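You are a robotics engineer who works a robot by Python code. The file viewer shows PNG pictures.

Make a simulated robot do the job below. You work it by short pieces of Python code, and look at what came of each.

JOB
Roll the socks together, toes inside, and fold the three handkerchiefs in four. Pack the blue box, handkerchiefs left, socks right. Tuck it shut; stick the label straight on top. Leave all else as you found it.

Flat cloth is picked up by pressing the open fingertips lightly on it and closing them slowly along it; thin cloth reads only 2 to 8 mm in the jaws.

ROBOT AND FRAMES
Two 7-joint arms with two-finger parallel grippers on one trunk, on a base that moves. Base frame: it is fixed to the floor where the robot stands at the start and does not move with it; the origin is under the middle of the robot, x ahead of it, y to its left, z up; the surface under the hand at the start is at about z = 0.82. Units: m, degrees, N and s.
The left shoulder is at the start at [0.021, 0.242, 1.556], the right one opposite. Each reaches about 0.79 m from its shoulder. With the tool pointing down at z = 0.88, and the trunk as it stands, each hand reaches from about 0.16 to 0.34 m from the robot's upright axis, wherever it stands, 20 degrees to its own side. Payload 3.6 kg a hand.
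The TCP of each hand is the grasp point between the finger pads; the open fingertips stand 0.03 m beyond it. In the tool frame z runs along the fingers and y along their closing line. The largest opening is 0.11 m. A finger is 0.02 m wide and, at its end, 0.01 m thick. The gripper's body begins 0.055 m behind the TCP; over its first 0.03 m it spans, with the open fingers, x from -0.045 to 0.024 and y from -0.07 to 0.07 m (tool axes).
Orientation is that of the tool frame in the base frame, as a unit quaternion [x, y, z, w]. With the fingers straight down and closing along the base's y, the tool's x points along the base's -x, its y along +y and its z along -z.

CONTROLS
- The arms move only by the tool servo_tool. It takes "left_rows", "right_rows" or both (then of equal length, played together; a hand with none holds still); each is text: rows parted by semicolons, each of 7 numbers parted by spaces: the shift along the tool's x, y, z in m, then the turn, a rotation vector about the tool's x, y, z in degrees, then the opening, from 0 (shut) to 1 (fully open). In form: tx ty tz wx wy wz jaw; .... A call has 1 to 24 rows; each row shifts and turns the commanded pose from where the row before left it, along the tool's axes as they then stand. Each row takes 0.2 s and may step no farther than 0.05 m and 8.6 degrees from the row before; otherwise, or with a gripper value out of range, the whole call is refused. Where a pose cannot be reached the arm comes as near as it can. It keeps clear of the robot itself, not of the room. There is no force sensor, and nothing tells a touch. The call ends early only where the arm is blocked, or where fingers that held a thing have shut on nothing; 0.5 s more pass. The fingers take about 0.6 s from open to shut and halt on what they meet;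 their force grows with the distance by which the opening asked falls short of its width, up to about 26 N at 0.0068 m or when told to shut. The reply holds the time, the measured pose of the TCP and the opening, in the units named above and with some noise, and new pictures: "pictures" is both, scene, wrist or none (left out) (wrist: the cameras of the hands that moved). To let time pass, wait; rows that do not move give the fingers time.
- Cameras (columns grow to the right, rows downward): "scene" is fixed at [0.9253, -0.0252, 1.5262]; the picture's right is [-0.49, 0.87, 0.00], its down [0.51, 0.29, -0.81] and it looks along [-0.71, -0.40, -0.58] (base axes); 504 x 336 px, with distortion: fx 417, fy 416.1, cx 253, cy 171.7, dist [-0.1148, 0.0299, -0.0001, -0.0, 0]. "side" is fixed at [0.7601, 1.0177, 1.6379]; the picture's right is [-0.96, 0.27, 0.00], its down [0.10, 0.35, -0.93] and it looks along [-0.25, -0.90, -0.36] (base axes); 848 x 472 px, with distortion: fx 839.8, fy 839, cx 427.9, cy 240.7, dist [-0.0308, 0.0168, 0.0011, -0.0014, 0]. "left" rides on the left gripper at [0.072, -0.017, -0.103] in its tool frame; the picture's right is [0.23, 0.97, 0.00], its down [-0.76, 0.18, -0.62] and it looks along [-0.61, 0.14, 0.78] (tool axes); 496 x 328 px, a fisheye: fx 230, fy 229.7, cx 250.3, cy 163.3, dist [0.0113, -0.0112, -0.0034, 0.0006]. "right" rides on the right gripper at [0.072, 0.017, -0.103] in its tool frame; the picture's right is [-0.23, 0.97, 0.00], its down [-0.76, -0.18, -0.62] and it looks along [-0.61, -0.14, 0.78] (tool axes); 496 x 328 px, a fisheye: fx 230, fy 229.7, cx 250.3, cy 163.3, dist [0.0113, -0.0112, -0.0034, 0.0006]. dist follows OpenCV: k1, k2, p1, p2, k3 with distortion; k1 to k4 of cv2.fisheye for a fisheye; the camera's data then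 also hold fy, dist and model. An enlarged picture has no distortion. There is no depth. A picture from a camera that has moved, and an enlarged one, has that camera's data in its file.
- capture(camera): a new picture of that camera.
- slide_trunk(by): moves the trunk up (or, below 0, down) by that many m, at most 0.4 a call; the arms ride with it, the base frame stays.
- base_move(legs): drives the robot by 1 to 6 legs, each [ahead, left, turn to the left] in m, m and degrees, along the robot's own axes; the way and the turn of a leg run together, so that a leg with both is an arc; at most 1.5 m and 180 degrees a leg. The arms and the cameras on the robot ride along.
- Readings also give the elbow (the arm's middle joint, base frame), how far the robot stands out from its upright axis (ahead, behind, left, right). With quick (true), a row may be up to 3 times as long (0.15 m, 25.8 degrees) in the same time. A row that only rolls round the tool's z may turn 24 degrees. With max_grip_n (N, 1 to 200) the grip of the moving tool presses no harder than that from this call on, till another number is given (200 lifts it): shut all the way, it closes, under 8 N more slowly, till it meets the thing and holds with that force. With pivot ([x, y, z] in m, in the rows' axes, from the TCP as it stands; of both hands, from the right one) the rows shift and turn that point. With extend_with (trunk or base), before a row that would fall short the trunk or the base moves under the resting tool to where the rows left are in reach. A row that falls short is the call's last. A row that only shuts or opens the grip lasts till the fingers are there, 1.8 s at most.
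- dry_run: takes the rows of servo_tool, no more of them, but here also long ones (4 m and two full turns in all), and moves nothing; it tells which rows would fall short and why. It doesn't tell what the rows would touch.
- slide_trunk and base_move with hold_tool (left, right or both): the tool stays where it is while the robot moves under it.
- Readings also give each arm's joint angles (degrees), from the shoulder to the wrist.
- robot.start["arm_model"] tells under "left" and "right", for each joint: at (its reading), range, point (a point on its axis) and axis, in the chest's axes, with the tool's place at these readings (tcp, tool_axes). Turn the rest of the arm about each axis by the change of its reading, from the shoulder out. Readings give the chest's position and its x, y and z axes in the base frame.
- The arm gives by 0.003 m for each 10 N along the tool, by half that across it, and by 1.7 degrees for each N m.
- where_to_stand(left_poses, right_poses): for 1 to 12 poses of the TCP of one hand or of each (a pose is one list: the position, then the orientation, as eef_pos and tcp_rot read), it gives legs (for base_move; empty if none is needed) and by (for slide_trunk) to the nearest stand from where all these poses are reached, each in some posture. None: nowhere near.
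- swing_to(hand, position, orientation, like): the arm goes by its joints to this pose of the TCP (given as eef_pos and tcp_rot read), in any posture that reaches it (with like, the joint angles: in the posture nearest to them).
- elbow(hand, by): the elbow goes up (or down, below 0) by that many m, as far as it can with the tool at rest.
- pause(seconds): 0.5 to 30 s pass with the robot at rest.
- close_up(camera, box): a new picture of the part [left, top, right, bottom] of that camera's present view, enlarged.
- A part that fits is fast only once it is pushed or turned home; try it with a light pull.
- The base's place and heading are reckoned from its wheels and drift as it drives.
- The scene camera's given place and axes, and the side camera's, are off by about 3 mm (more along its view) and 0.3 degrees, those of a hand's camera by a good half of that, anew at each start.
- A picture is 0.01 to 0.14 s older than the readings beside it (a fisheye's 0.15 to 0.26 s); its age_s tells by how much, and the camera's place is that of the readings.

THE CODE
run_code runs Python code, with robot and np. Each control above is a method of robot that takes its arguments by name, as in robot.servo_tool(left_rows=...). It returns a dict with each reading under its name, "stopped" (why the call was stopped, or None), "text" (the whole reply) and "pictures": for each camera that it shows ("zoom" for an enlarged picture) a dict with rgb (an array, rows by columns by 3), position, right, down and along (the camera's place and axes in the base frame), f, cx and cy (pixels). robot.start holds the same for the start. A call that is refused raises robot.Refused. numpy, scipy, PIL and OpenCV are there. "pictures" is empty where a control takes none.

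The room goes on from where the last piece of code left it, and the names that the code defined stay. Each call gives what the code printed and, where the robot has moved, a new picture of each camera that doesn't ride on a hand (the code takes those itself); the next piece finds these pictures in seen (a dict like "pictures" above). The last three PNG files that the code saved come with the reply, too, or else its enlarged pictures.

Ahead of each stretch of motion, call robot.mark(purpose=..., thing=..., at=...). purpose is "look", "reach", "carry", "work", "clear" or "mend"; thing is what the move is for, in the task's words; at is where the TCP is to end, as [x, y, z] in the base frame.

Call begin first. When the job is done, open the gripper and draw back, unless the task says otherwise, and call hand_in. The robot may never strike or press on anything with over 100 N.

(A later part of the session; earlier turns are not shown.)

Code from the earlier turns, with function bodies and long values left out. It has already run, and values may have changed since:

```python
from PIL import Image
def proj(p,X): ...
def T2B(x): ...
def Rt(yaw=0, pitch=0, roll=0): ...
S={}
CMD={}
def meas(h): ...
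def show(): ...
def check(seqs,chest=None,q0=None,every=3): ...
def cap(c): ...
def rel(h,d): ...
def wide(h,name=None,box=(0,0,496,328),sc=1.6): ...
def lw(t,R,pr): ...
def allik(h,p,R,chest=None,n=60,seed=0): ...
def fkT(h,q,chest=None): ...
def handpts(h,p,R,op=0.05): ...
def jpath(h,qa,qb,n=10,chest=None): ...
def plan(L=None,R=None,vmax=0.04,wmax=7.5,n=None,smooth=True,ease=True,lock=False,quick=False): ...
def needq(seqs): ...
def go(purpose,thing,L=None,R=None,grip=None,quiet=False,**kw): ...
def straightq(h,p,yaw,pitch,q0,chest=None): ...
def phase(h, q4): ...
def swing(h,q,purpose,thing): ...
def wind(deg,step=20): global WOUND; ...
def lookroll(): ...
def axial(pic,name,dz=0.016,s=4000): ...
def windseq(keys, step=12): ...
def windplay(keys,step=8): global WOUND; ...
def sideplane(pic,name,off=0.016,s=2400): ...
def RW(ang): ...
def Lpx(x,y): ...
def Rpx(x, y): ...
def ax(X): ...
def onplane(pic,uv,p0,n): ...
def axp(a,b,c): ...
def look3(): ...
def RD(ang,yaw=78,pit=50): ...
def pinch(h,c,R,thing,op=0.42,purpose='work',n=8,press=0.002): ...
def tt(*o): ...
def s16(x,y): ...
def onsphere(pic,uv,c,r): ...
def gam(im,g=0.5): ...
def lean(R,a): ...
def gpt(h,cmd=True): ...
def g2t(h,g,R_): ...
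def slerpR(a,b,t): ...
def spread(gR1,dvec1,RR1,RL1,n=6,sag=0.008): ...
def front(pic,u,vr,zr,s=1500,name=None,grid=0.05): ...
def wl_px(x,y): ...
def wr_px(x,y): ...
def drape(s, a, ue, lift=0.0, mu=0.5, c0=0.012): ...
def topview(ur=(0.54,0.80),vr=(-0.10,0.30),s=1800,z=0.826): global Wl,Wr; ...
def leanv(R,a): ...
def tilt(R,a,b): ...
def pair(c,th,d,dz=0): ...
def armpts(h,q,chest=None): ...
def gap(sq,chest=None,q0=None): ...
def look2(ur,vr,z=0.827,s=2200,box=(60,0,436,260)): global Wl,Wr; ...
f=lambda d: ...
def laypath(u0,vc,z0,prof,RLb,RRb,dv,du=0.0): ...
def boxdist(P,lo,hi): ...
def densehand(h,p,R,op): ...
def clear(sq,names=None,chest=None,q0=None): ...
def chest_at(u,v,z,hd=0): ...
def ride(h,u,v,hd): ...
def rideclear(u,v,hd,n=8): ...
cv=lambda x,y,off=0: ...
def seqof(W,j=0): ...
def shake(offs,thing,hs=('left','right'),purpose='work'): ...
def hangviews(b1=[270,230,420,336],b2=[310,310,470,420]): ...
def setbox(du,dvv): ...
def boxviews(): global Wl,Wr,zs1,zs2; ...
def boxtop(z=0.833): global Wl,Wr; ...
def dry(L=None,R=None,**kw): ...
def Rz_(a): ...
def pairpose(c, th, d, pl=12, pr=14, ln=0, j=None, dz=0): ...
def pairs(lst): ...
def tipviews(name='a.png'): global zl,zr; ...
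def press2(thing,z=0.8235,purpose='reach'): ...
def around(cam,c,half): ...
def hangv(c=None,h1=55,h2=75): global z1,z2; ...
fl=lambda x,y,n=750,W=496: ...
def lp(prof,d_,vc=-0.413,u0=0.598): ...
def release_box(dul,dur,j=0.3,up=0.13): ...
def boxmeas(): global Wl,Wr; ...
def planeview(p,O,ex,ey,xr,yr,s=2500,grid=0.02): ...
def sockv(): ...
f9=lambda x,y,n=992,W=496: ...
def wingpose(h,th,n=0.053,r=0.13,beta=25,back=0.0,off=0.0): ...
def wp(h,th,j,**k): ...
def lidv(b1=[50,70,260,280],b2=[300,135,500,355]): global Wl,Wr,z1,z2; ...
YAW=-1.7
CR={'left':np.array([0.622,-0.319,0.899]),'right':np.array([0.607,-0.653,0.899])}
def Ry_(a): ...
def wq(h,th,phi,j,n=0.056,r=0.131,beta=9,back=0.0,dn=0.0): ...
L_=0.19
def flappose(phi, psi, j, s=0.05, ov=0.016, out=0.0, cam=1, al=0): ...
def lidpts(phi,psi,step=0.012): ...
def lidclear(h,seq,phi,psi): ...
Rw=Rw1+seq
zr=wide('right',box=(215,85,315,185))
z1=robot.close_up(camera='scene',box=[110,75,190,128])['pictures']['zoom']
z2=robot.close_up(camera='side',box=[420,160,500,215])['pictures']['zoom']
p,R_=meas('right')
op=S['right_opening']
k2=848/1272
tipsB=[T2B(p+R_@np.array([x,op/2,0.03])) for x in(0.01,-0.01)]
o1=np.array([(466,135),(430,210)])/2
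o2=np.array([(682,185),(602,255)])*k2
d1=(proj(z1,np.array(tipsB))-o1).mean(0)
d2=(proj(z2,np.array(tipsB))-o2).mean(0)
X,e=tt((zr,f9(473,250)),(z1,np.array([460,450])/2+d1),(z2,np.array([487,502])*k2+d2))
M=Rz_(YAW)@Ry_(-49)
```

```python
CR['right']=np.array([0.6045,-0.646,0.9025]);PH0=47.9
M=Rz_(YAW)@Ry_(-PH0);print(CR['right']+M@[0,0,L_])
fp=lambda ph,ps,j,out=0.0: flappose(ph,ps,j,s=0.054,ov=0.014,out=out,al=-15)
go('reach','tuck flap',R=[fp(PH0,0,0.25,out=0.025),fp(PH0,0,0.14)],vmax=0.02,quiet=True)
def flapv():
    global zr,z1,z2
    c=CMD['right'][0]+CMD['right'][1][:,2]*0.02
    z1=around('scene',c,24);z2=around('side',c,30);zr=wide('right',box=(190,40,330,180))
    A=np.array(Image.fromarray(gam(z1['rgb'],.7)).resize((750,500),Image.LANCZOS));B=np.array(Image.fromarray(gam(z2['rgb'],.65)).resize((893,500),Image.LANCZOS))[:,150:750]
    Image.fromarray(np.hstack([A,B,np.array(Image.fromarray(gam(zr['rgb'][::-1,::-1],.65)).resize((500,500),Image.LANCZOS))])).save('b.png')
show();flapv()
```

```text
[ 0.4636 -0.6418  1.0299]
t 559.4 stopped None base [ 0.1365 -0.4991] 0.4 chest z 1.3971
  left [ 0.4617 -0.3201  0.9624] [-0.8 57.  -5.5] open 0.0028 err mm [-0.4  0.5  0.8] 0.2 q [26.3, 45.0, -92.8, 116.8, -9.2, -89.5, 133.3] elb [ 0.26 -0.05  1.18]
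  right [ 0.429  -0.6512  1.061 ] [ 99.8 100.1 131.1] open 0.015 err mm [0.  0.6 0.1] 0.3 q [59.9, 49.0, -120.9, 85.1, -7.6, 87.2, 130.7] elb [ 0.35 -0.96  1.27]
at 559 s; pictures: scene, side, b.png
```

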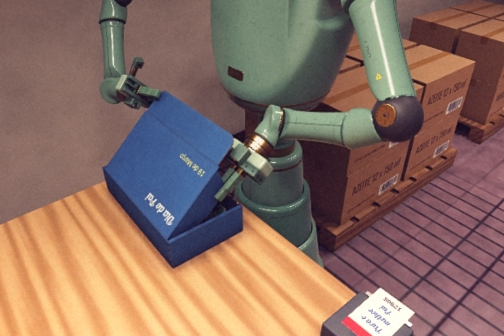

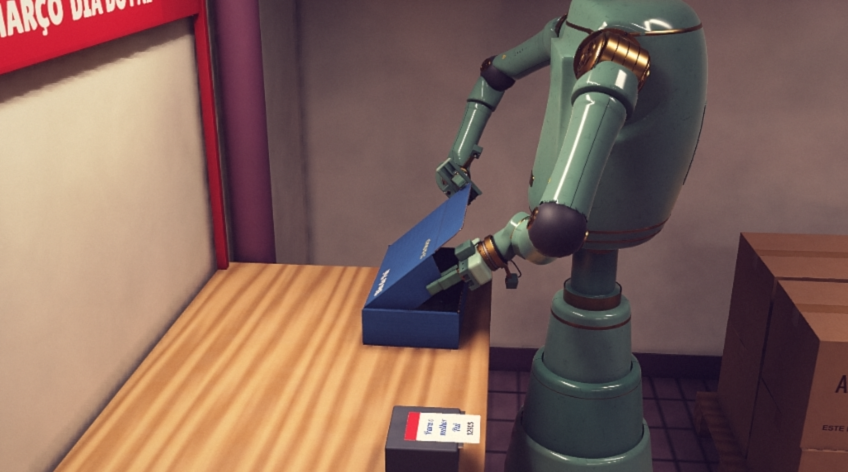

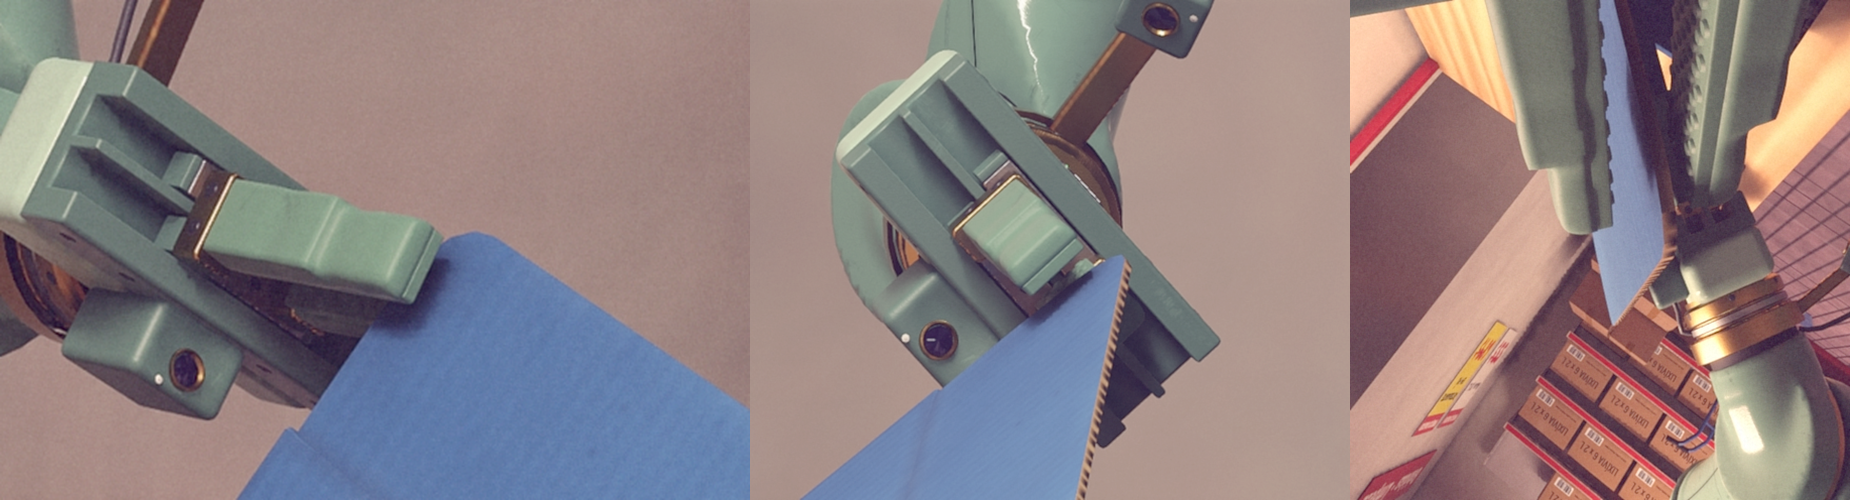

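```python
go('reach','tuck flap',R=[(None,None,0.0)],n=1,grip=200)
flapv()
p,R_=meas('right');op=S['right_opening']
z1=around('scene',p+R_[:,2]*0.02,16);Image.fromarray(gam(z1['rgb'],.7)).resize((1008,672),Image.LANCZOS).save('a.png')
```

```text
t 559.9 stopped None base [ 0.1365 -0.4991] 0.4 chest z 1.3971
  left [ 0.4618 -0.3201  0.9625] [-0.8 57.2 -5.3] open 0.0028 err mm [-0.3  0.5  0.9] 0.3 q [26.3, 45.0, -92.8, 116.8, -9.2, -89.6, 133.3] elb [ 0.26 -0.05  1.18]
  right [ 0.4293 -0.6514  1.0605] [ 99.7 100.2 131.1] open 0.0019 err mm [ 0.3  0.4 -0.4] 0.3 q [59.7, 49.0, -120.9, 84.9, -7.6, 87.4, 130.6] elb [ 0.35 -0.96  1.27]
at 560 s; pictures: scene, side, b.png, a.png
```

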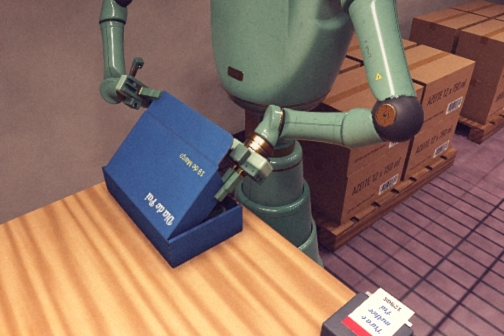

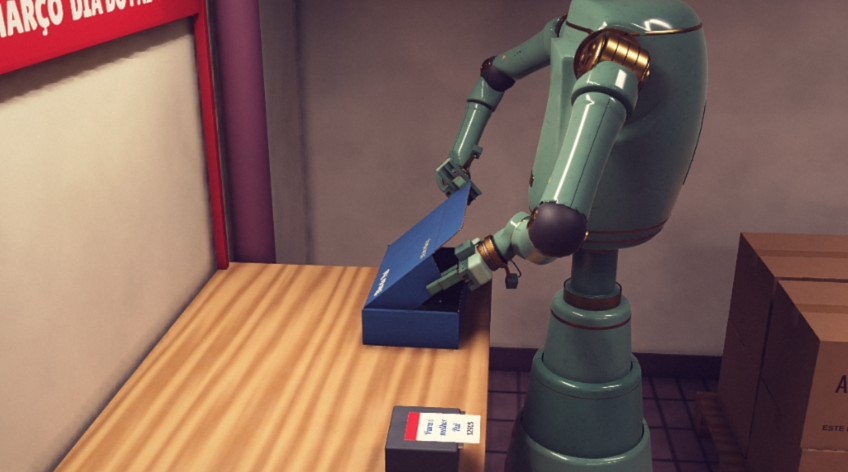

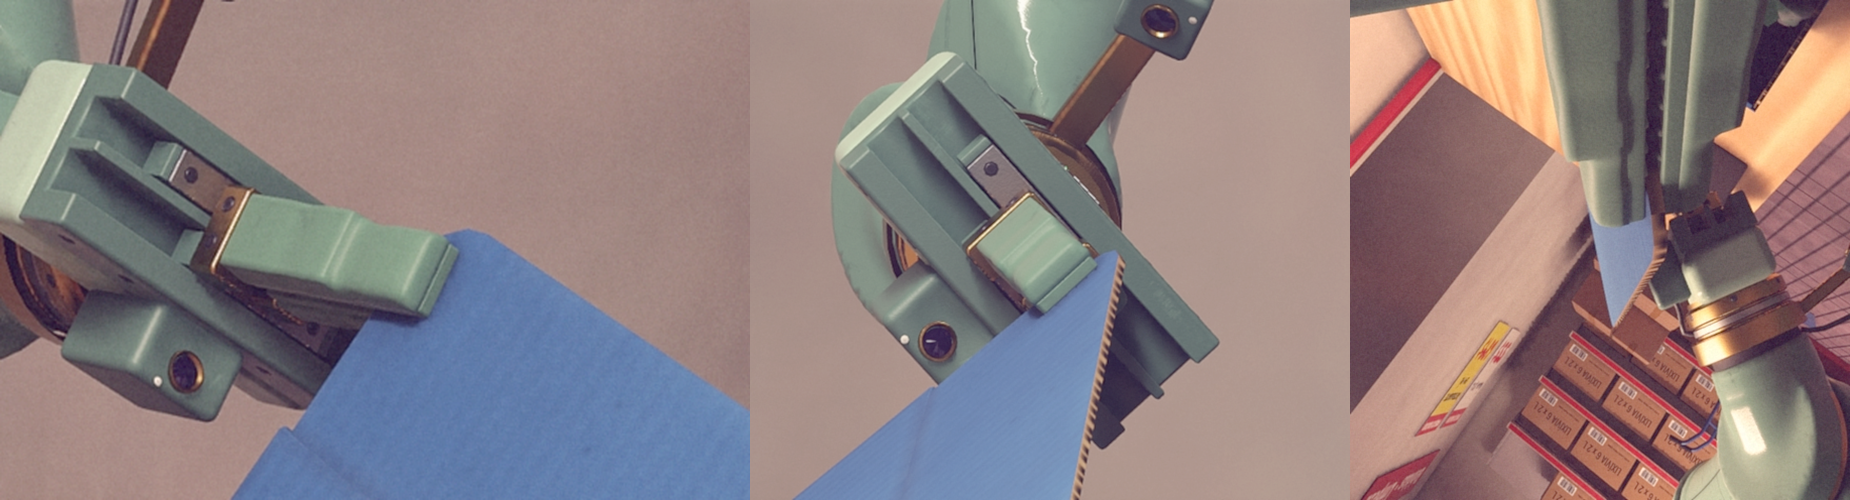

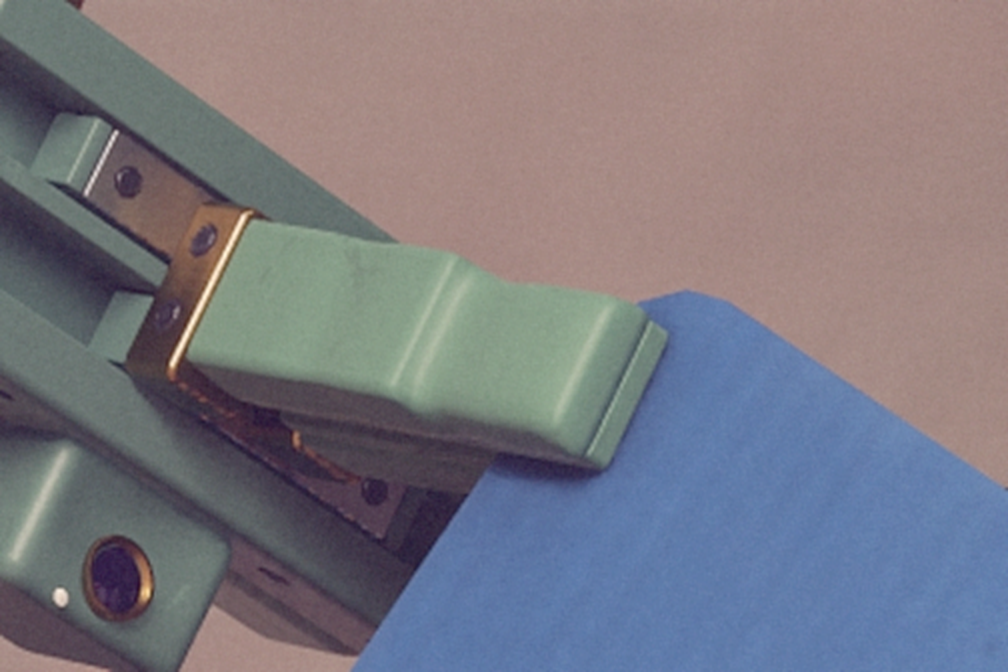

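```python
p0,R0=CMD['left'];d0=R0[:,2]
RV=lean(Rt(-90,8),22)
go('clear','box side wings',L=[(None,None,0.3)],n=2,ease=False,grip=200,quiet=True)
Lw=[(p0-d0*0.045+[0,0.004,0],R0,0.25),(p0-d0*0.058+[0,0.06,0.003],R0,0.25),([0.425,-0.205,1.03],slerpR(R0,RV,0.35),0.3)]
sq=dry(Lw,None);print(lidclear('left',sq['left'],48,0))
go('clear','box side wings',L=Lw)
lidv()
```

```text
every row is in reach
[0.02  0.02  0.028 0.032 0.05  0.057 0.064 0.071 0.075 0.075]
t 563.8 stopped None base [ 0.1365 -0.4991] 0.4 chest z 1.3969
  left [ 0.4253 -0.2043  1.03  ] [-13.8  47.9  17.7] open 0.033 err mm [ 0.3  0.7 -0. ] 0.4 q [40.0, 80.1, -101.7, 135.5, -12.5, -56.2, 95.1] elb [0.21 0.05 1.33]
  right [ 0.4293 -0.6511  1.0614] [ 99.5 100.4 131.2] open 0.0019 err mm [0.3 0.6 0.5] 0.5 q [59.8, 49.0, -120.8, 85.1, -7.5, 87.4, 130.7] elb [ 0.35 -0.96  1.27]
at 564 s; pictures: scene, side, a.png, c.png
```

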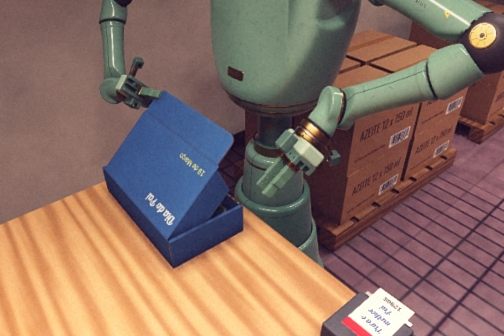

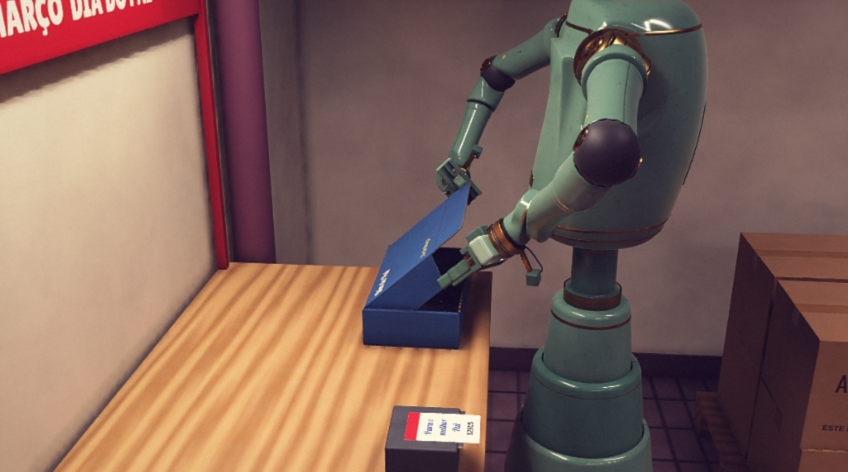

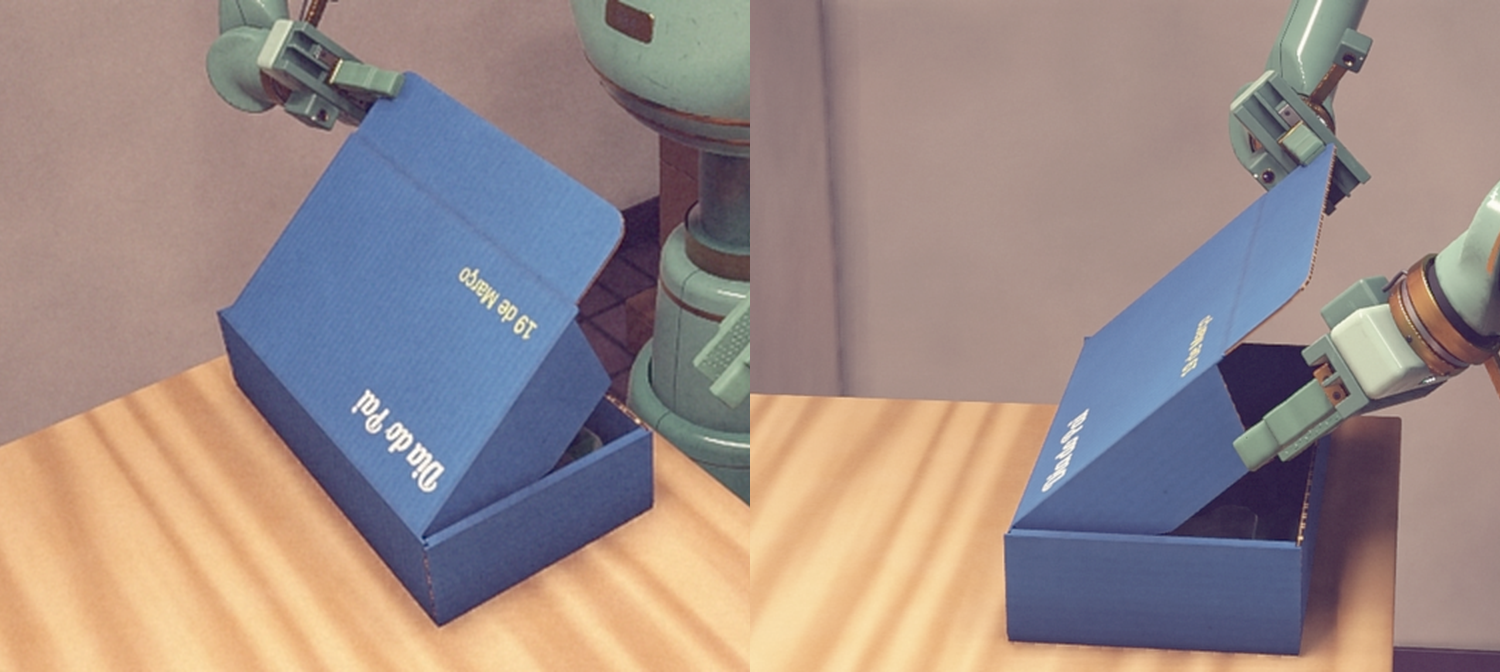

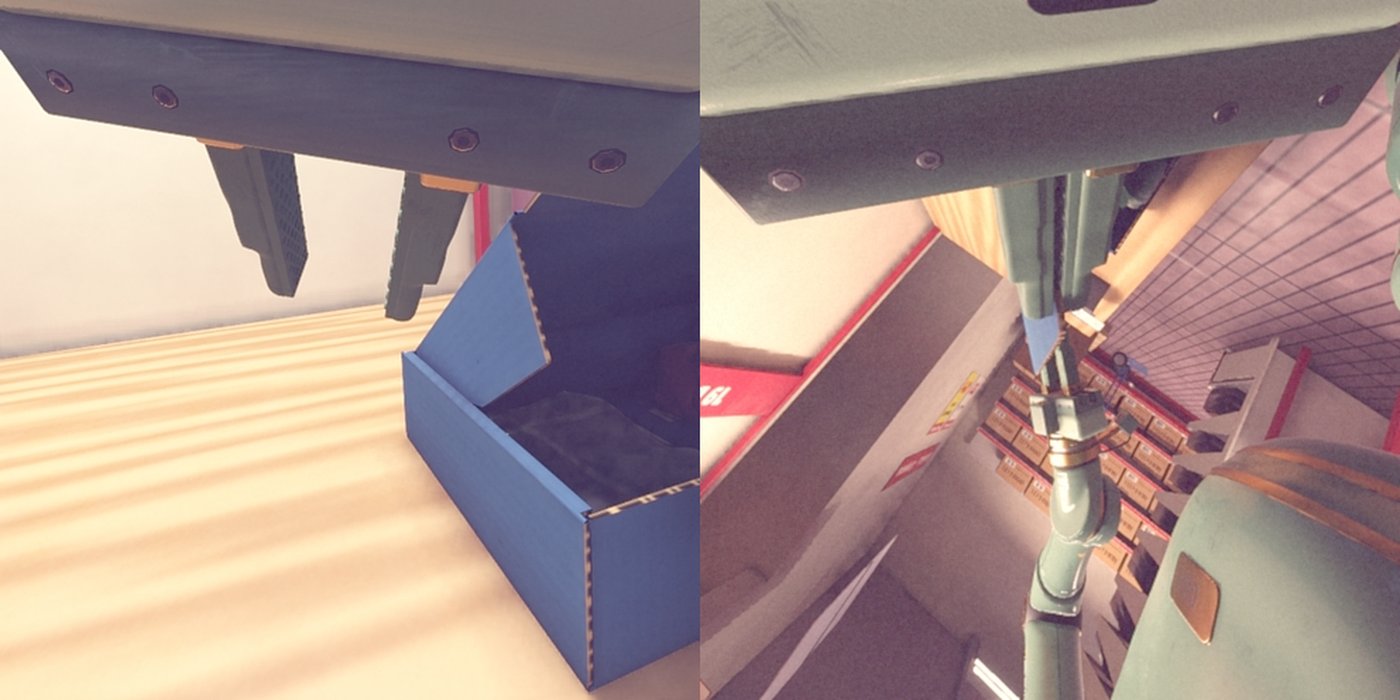

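```python
Rw=[fp(a,b,0) for a,b in[(51,8),(54,24),(56,44),(57,66),(58,88)]]
R0=CMD['left'][1]
Lw=[([0.455,-0.215,1.085],slerpR(R0,RV,0.4),0.4),([0.485,-0.28,1.105],slerpR(R0,RV,0.8),0.5),([0.49,-0.40,1.09],RV,0.55)]
sq=dry(Lw,Rw,wmax=6.5);print(len(sq['left']));gap(sq);check(sq,every=100)
n=len(sq['left']);print([lidclear('left',[sq['left'][i]],48+10*min(1,2*i/(n-1)),88*max(0,i-1)/(n-1))[0] for i in range(0,n,2)])
```

```text
every row is in reach
18
gaps arm-arm, arm-hand, hand-hand [0.351 0.287 0.226] [17 17 17]
left 0 [ 0.425 -0.205  1.03 ] [  40.   80. -102.  136.  -12.  -57.   95.] 0.0001 [0.21 0.05 1.33]
left 17 [ 0.49 -0.4   1.09] [ 72.  37. -99. 129.  70. -93.  34.] 0.0 [ 0.41 -0.09  1.31]
left worst 0.0002
right 0 [ 0.429 -0.652  1.061] [  60.   49. -121.   85.   -7.   87.  131.] 0.0 [ 0.35 -0.96  1.27]
right 17 [ 0.417 -0.651  0.965] [  44.   51. -101.   84.  -23.   60.   55.] 0.0002 [ 0.31 -0.96  1.23]
right worst 0.0002
[np.float64(0.075), np.float64(0.07), np.float64(0.072), np.float64(0.079), np.float64(0.083), np.float64(0.077), np.float64(0.069), np.float64(0.06), np.float64(0.051)]
at 564 s; pictures: scene, side
```

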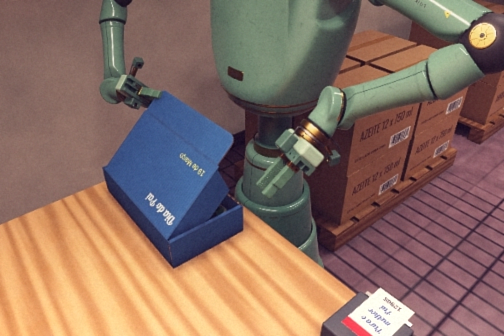

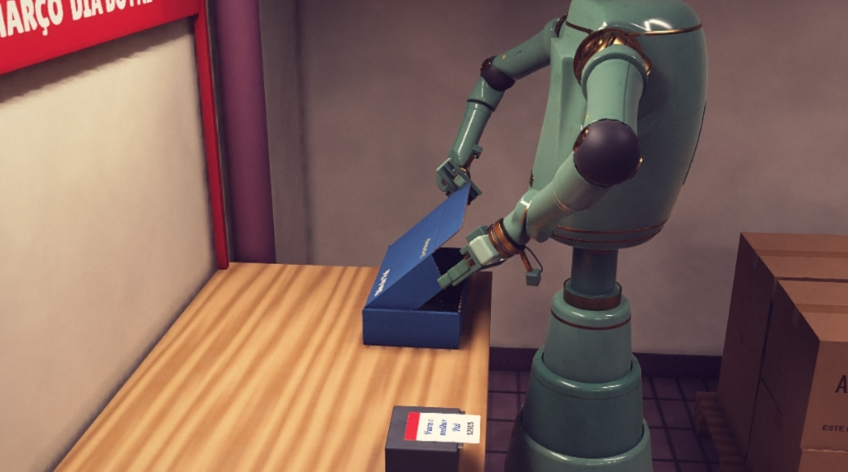

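```python
go('work','tuck flap',L=Lw,R=Rw,wmax=6.5)
lidv(b1=[90,110,260,280],b2=[340,215,500,355])
```

```text
t 567.7 stopped None base [ 0.1364 -0.4991] 0.4 chest z 1.3963
  left [ 0.4898 -0.3995  1.0899] [-20.3  23.4  71.3] open 0.06 err mm [-0.2  0.5 -0.1] 0.1 q [73.8, 37.0, -100.2, 129.3, 70.5, -92.7, 34.4] elb [ 0.42 -0.09  1.31]
  right [ 0.4174 -0.6512  0.9644] [97.2 76.8 36.2] open 0.004 err mm [ 0.1  0.2 -0.5] 1.5 q [43.6, 51.6, -100.6, 84.3, -24.2, 59.5, 58.4] elb [ 0.31 -0.96  1.23]
at 568 s; pictures: scene, side, a.png, c.png
```

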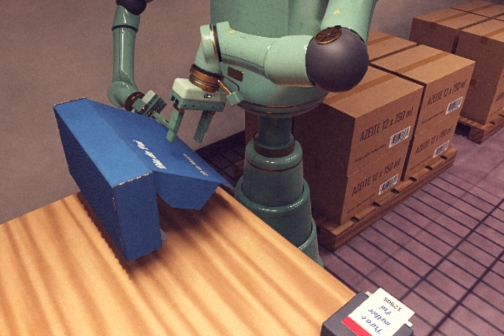

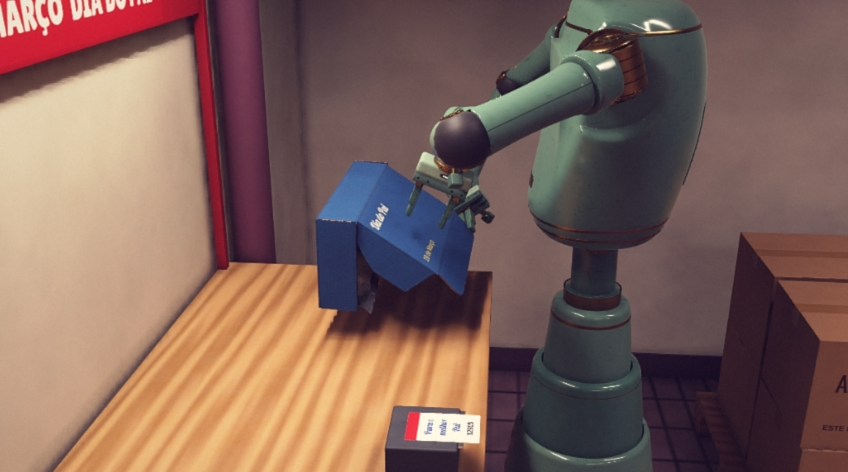

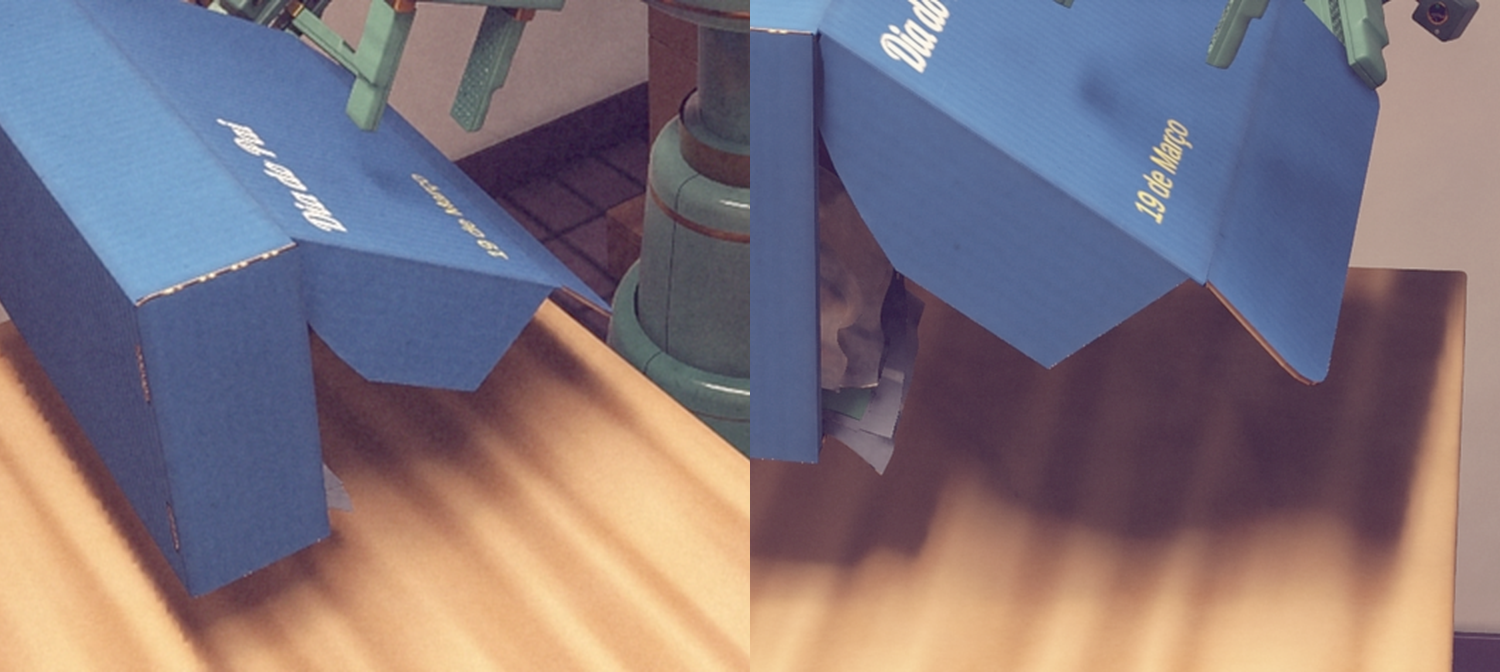

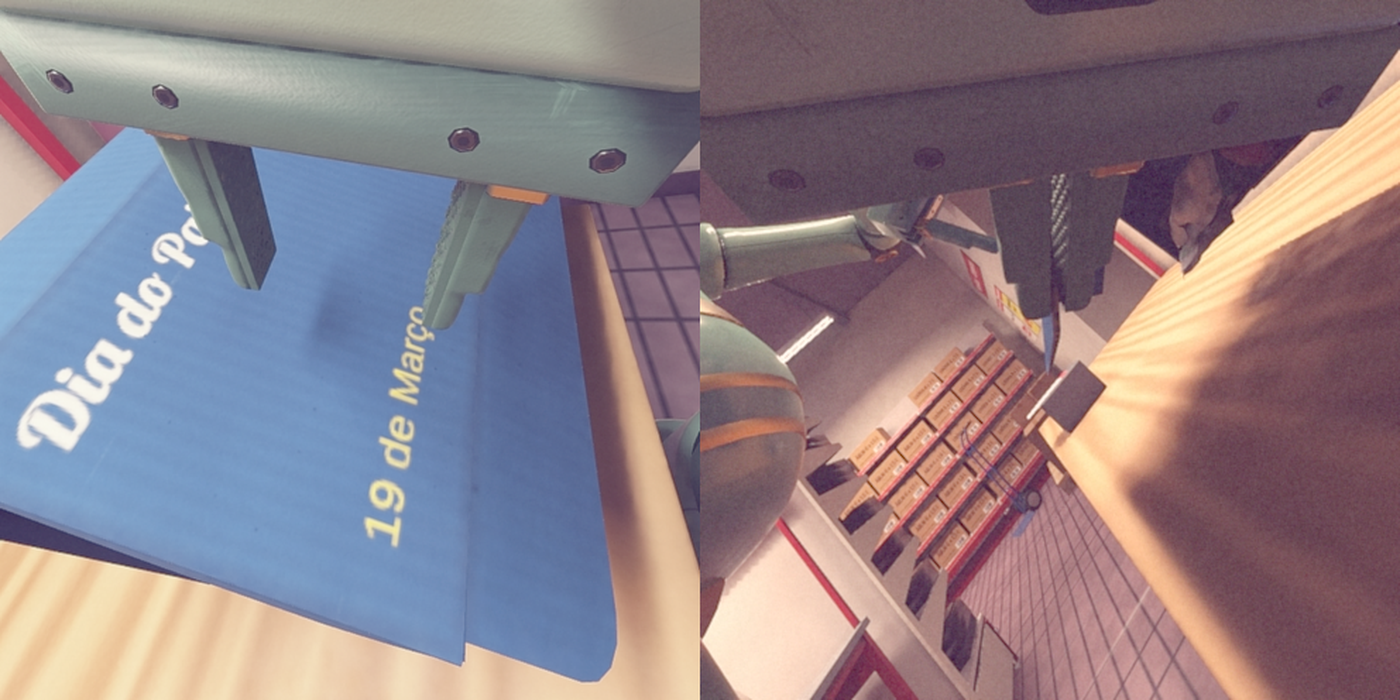

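```python
import inspect
sc=cap('scene');sd=cap('side')
z1=robot.close_up(camera='scene',box=[70,90,280,260])['pictures']['zoom'];z2=robot.close_up(camera='side',box=[300,170,520,350])['pictures']['zoom']
Image.fromarray(gam(z1['rgb'],.7)).resize((1400,int(1400*z1['rgb'].shape[0]/z1['rgb'].shape[1])),Image.LANCZOS).save('a.png')
Image.fromarray(gam(z2['rgb'],.65)).resize((1500,int(1500*z2['rgb'].shape[0]/z2['rgb'].shape[1])),Image.LANCZOS).save('b.png')
Wl=wide('left');Wr=wide('right')
Image.fromarray(np.hstack([gam(Wl['rgb'][::-1,::-1],.6),gam(Wr['rgb'][::-1,::-1],.6)])).resize((1600,800),Image.LANCZOS).save('c.png')
show()
```

```text
t 567.7 stopped None base [ 0.1364 -0.4991] 0.4 chest z 1.3963
  left [ 0.4898 -0.3995  1.0899] [-20.3  23.4  71.3] open 0.06 err mm [-0.2  0.5 -0.1] 0.1 q [73.8, 37.0, -100.2, 129.3, 70.5, -92.7, 34.4] elb [ 0.42 -0.09  1.31]
  right [ 0.4174 -0.6512  0.9644] [97.2 76.8 36.2] open 0.004 err mm [ 0.1  0.2 -0.5] 1.5 q [43.6, 51.6, -100.6, 84.3, -24.2, 59.5, 58.4] elb [ 0.31 -0.96  1.23]
at 568 s; pictures: a.png, b.png, c.png
```

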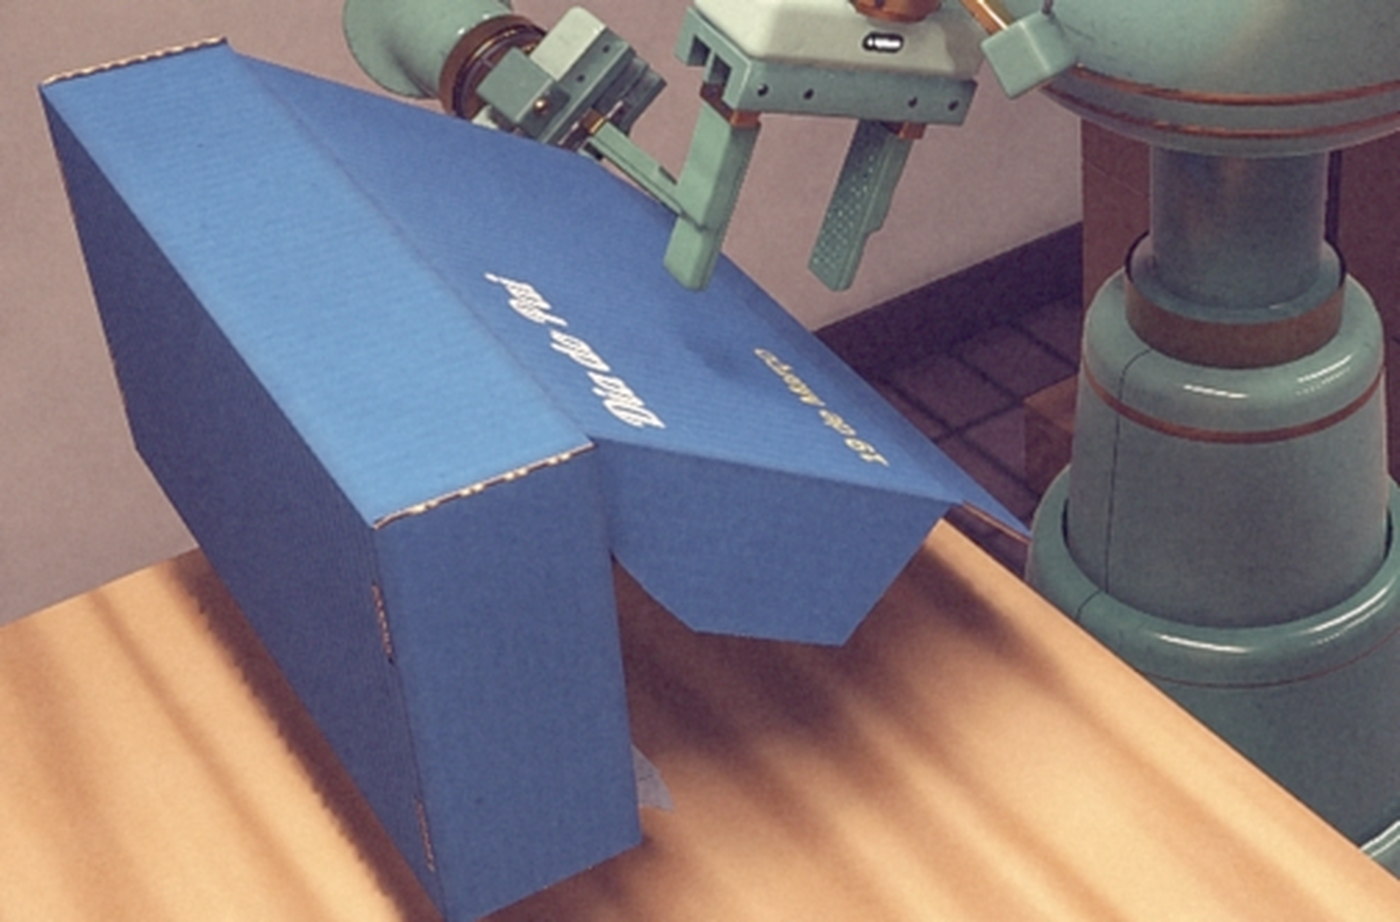

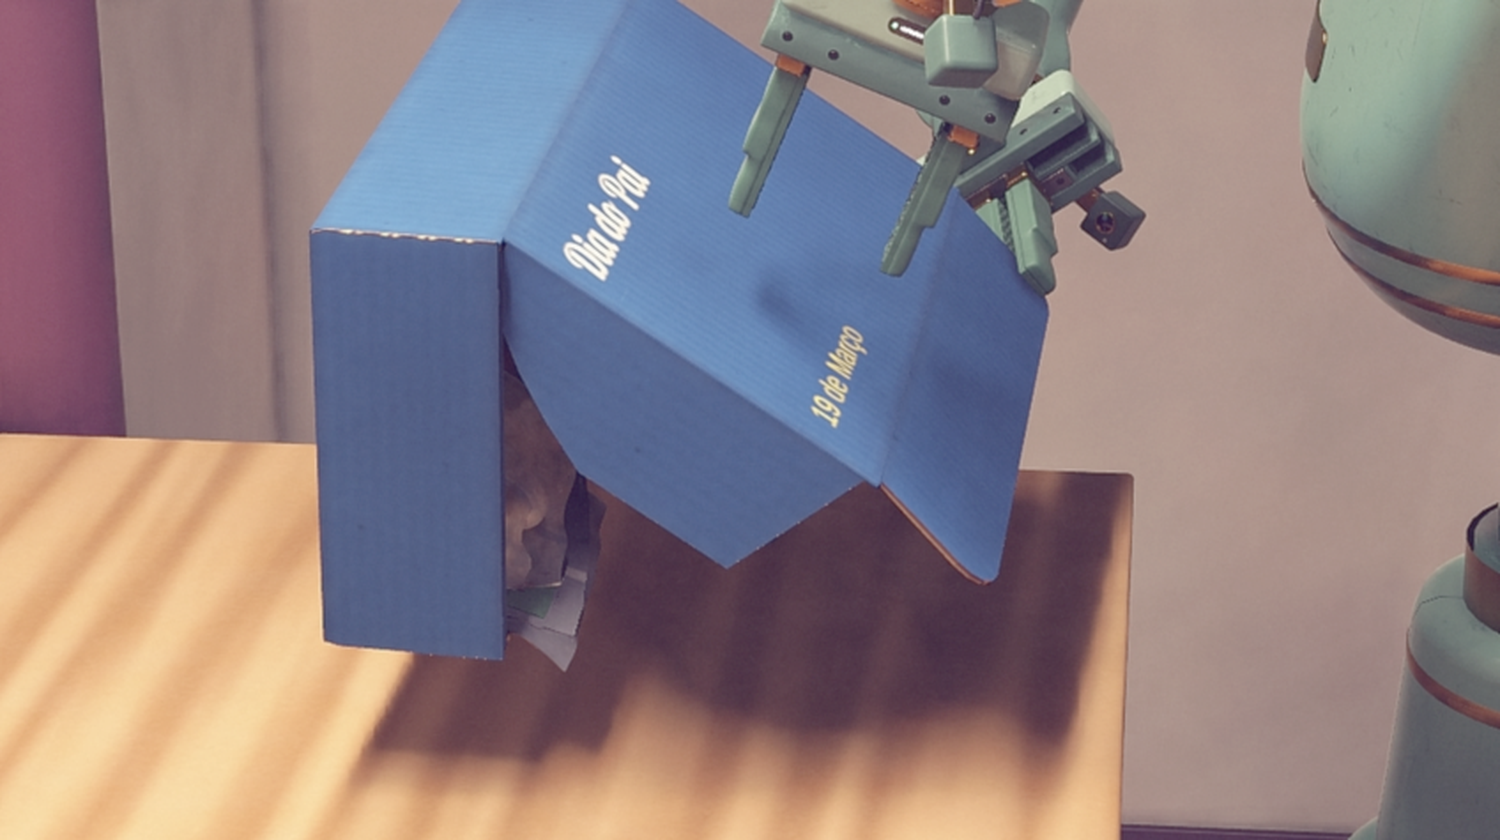

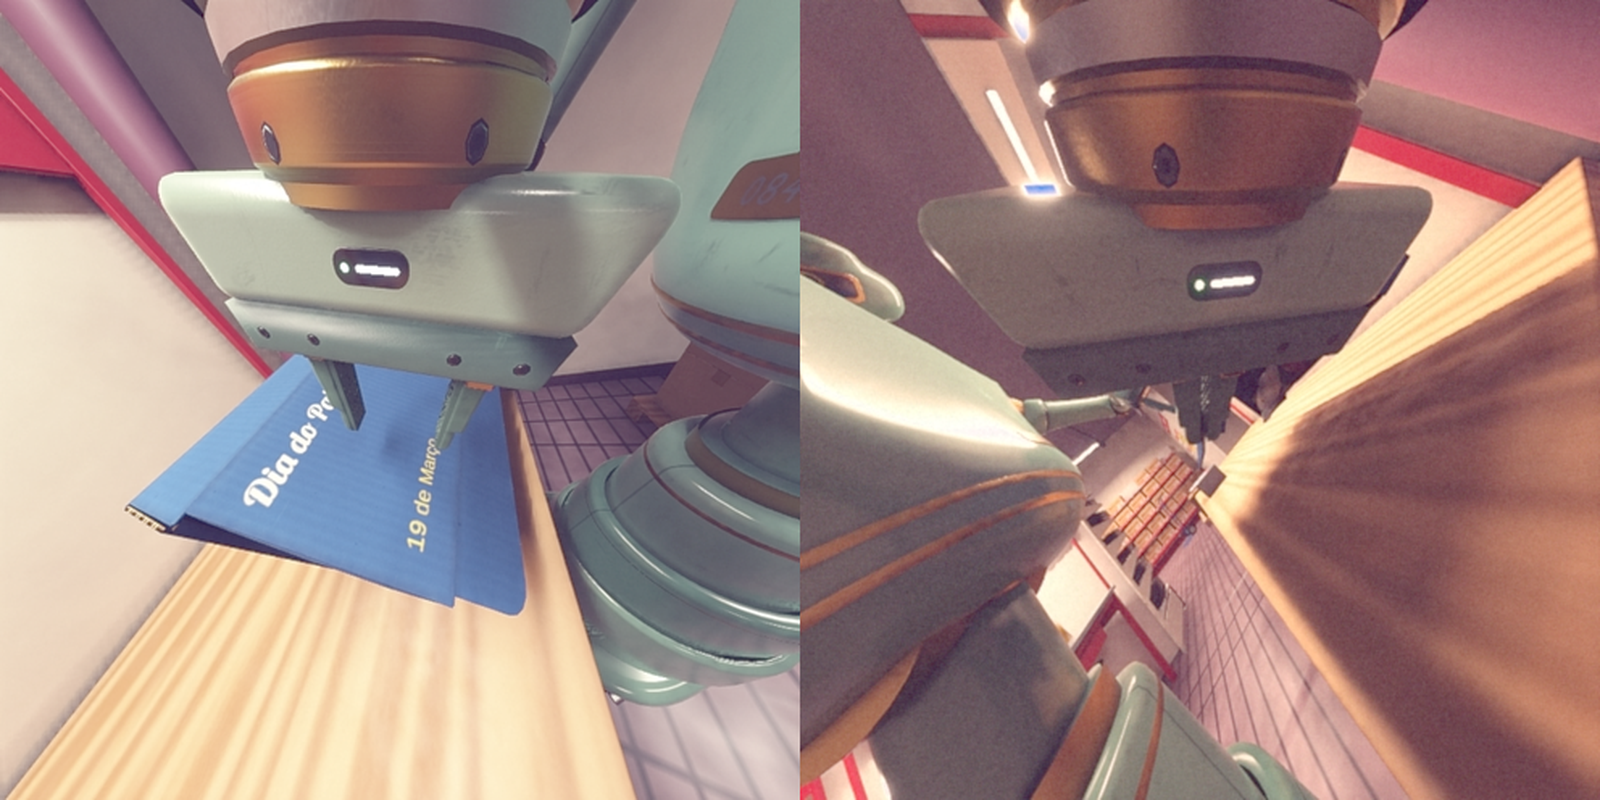

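```python
k1=504/1400;k2=848/1500
P={'A lbb':((375,525),(312,232)),'B lhinge':((595,443),(502,243)),'C lfb':((445,920),(325,641)),'D lft':((640,843),(503,660)),'E lcrease':((958,503),(880,485)),'wingtip':((845,645),(727,567)),'wing2':((697,630),(580,470))}
X={}
for k,(a,b) in P.items():
    X[k],e=tt((z1,np.array(a)*k1),(z2,np.array(b)*k2));print(k,np.round(X[k],4),e)
n=np.cross(X['B lhinge']-X['A lbb'],X['C lfb']-X['A lbb']);n/=np.linalg.norm(n);print('left wall normal',n)
n=n*np.sign(-n[1])
for k,a in {'rbb':(42,85),'rhinge':(225,40),'rfb':(135,448)}.items():
    print(k,np.round(onplane(z1,np.array(a)*k1,X['A lbb']+0.35*n,n),4))
```

```text
A lbb [ 0.6966 -0.2955  1.0877] [0.0003, 0.0003]
B lhinge [ 0.6171 -0.294   1.085 ] [0.0009, 0.0009]
C lfb [ 0.703  -0.3093  0.8929] [0.0002, 0.0002]
D lft [ 0.624  -0.3002  0.8901] [0.0013, 0.0013]
E lcrease [ 0.4604 -0.3021  0.9773] [0.001, 0.001]
wingtip [ 0.525  -0.2951  0.9405] [0.0008, 0.0008]
wing2 [ 0.5876 -0.2974  0.9822] [0.0011, 0.0011]
left wall normal [-0.0212 -0.9973  0.0701]
rbb [ 0.6794 -0.6447  1.1078]
rhinge [ 0.6014 -0.6432  1.1051]
rfb [ 0.6858 -0.6584  0.9141]
at 568 s; pictures: none, as the robot has not moved
```

```python
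za=robot.close_up(camera='side',box=[355,240,415,320])['pictures']['zoom']
Image.fromarray(gam(za['rgb'],.45)).resize((1500,840),Image.LANCZOS).save('a.png')
zb=robot.close_up(camera='right',box=[150,60,290,180])['pictures']['zoom']
Image.fromarray(gam(zb['rgb'][::-1,::-1],.4)).resize((1000,1000),Image.LANCZOS).save('b.png')
```

```text
at 568 s; pictures: a.png, b.png
```

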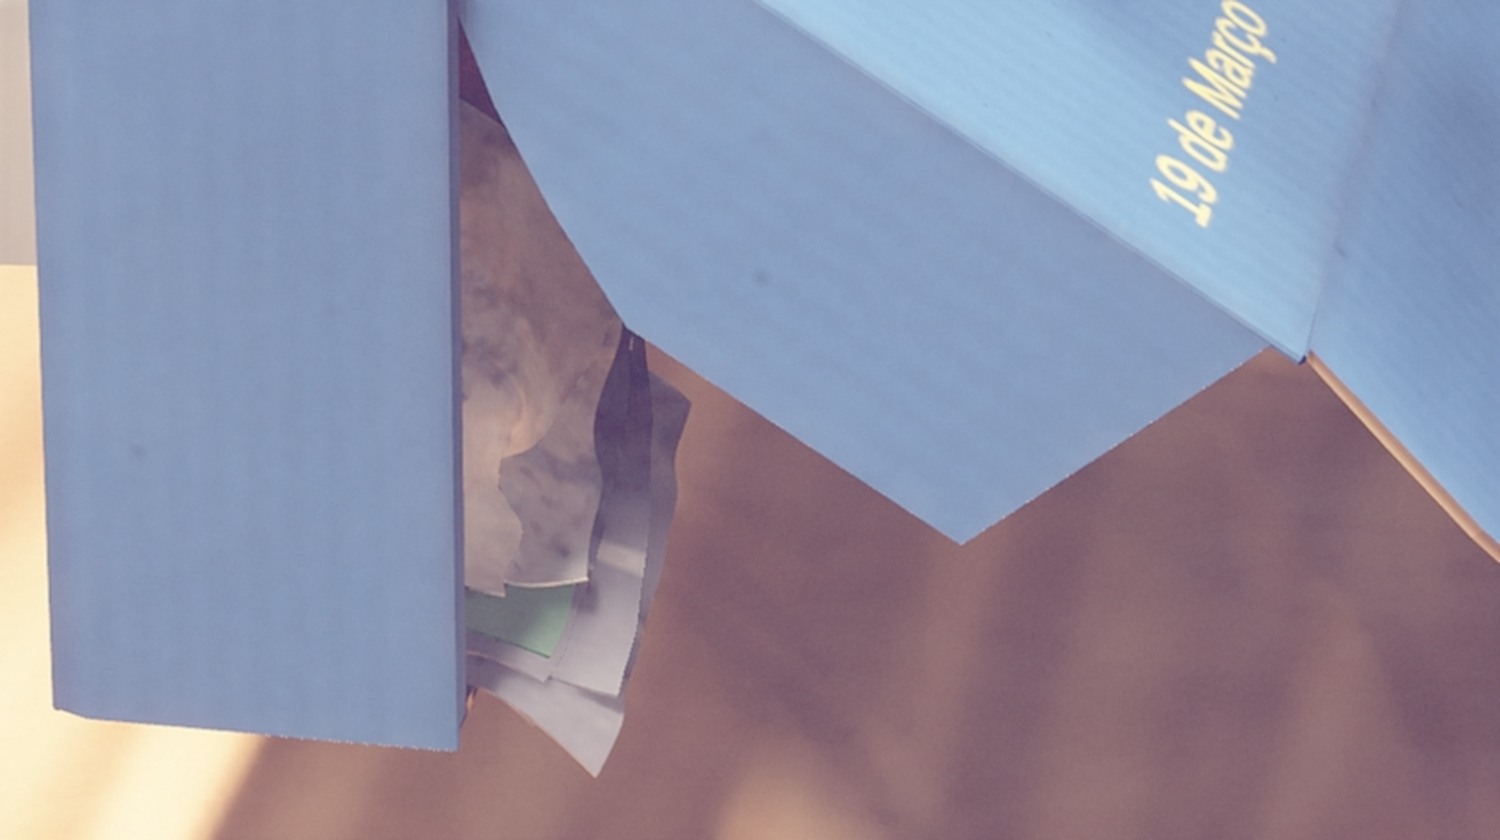

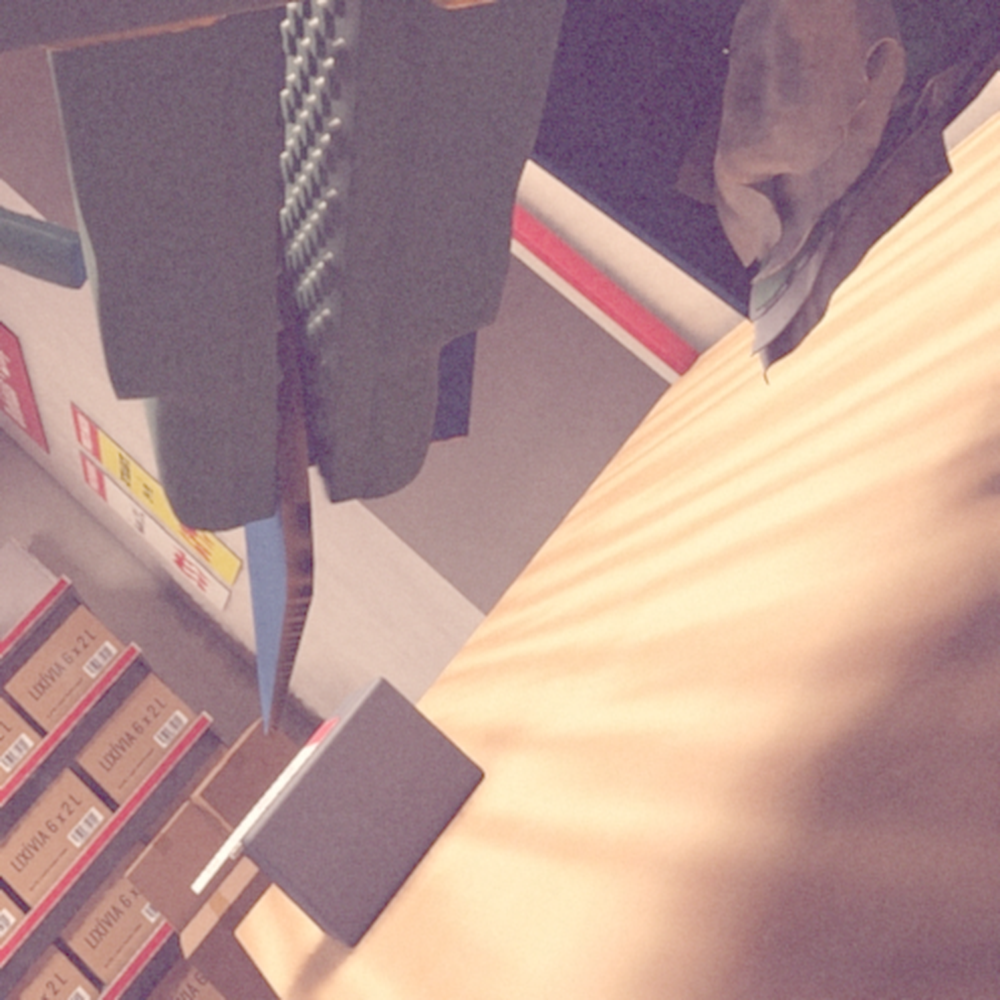

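```python
H0=np.array([0.609,-0.655,1.108]);P0,R0=CMD['right'][0].copy(),CMD['right'][1].copy()
def hp(d,hu,hz):
    M=Rz_(YAW)@Ry_(d)@Rz_(-YAW)
    return np.array([hu,H0[1],hz])+M@(P0-H0),M@R0,0.0
seq=[hp(10,0.612,1.103),hp(20,0.615,1.097),hp(30,0.617,1.09),hp(42,0.617,1.08),hp(58,0.61,1.06),hp(75,0.60,1.035),hp(85,0.615,0.98),hp(92,0.625,0.91)]
for s in seq: print(np.round(s[0],3))
sq=dry(R=seq);check(sq,every=2)
dry(L=[((0.495,-0.33,1.115),None,None),((0.50,-0.19,1.12),None,None)])
```

```text
[ 0.398 -0.651  0.995]
[ 0.386 -0.65   1.028]
[ 0.379 -0.65   1.062]
[ 0.379 -0.65   1.102]
[ 0.387 -0.65   1.147]
[ 0.412 -0.652  1.183]
[ 0.456 -0.652  1.159]
[ 0.489 -0.653  1.107]
every row is in reach
right 0 [ 0.417 -0.651  0.965] [  43.   52. -100.   84.  -24.   60.   56.] 0.0 [ 0.31 -0.96  1.23]
right 2 [ 0.397 -0.651  0.999] [  46.   56. -103.   93.  -23.   59.   68.] 0.0 [ 0.3  -0.98  1.25]
right 4 [ 0.381 -0.65   1.048] [  53.   62. -107.  103.  -22.   59.   84.] 0.0 [ 0.3  -1.    1.28]
right 6 [ 0.379 -0.65   1.098] [  59.   65. -110.  110.  -21.   61.  101.] 0.0 [ 0.29 -1.01  1.31]
right 8 [ 0.385 -0.65   1.141] [  65.   68. -112.  113.  -19.   64.  116.] 0.0 [ 0.29 -1.01  1.32]
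right 10 [ 0.403 -0.651  1.179] [  71.   69. -113.  115.  -15.   67.  132.] 0.0 [ 0.3  -1.02  1.34]
right 12 [ 0.457 -0.652  1.157] [  70.   59. -113.  100.  -11.   77.  139.] 0.0001 [ 0.33 -0.99  1.32]
right 14 [ 0.489 -0.653  1.107] [  65.   50. -113.   83.  -11.   87.  138.] 0.0001 [ 0.36 -0.96  1.29]
right worst 0.0001
every row is in reach
at 568 s; pictures: scene, side
```

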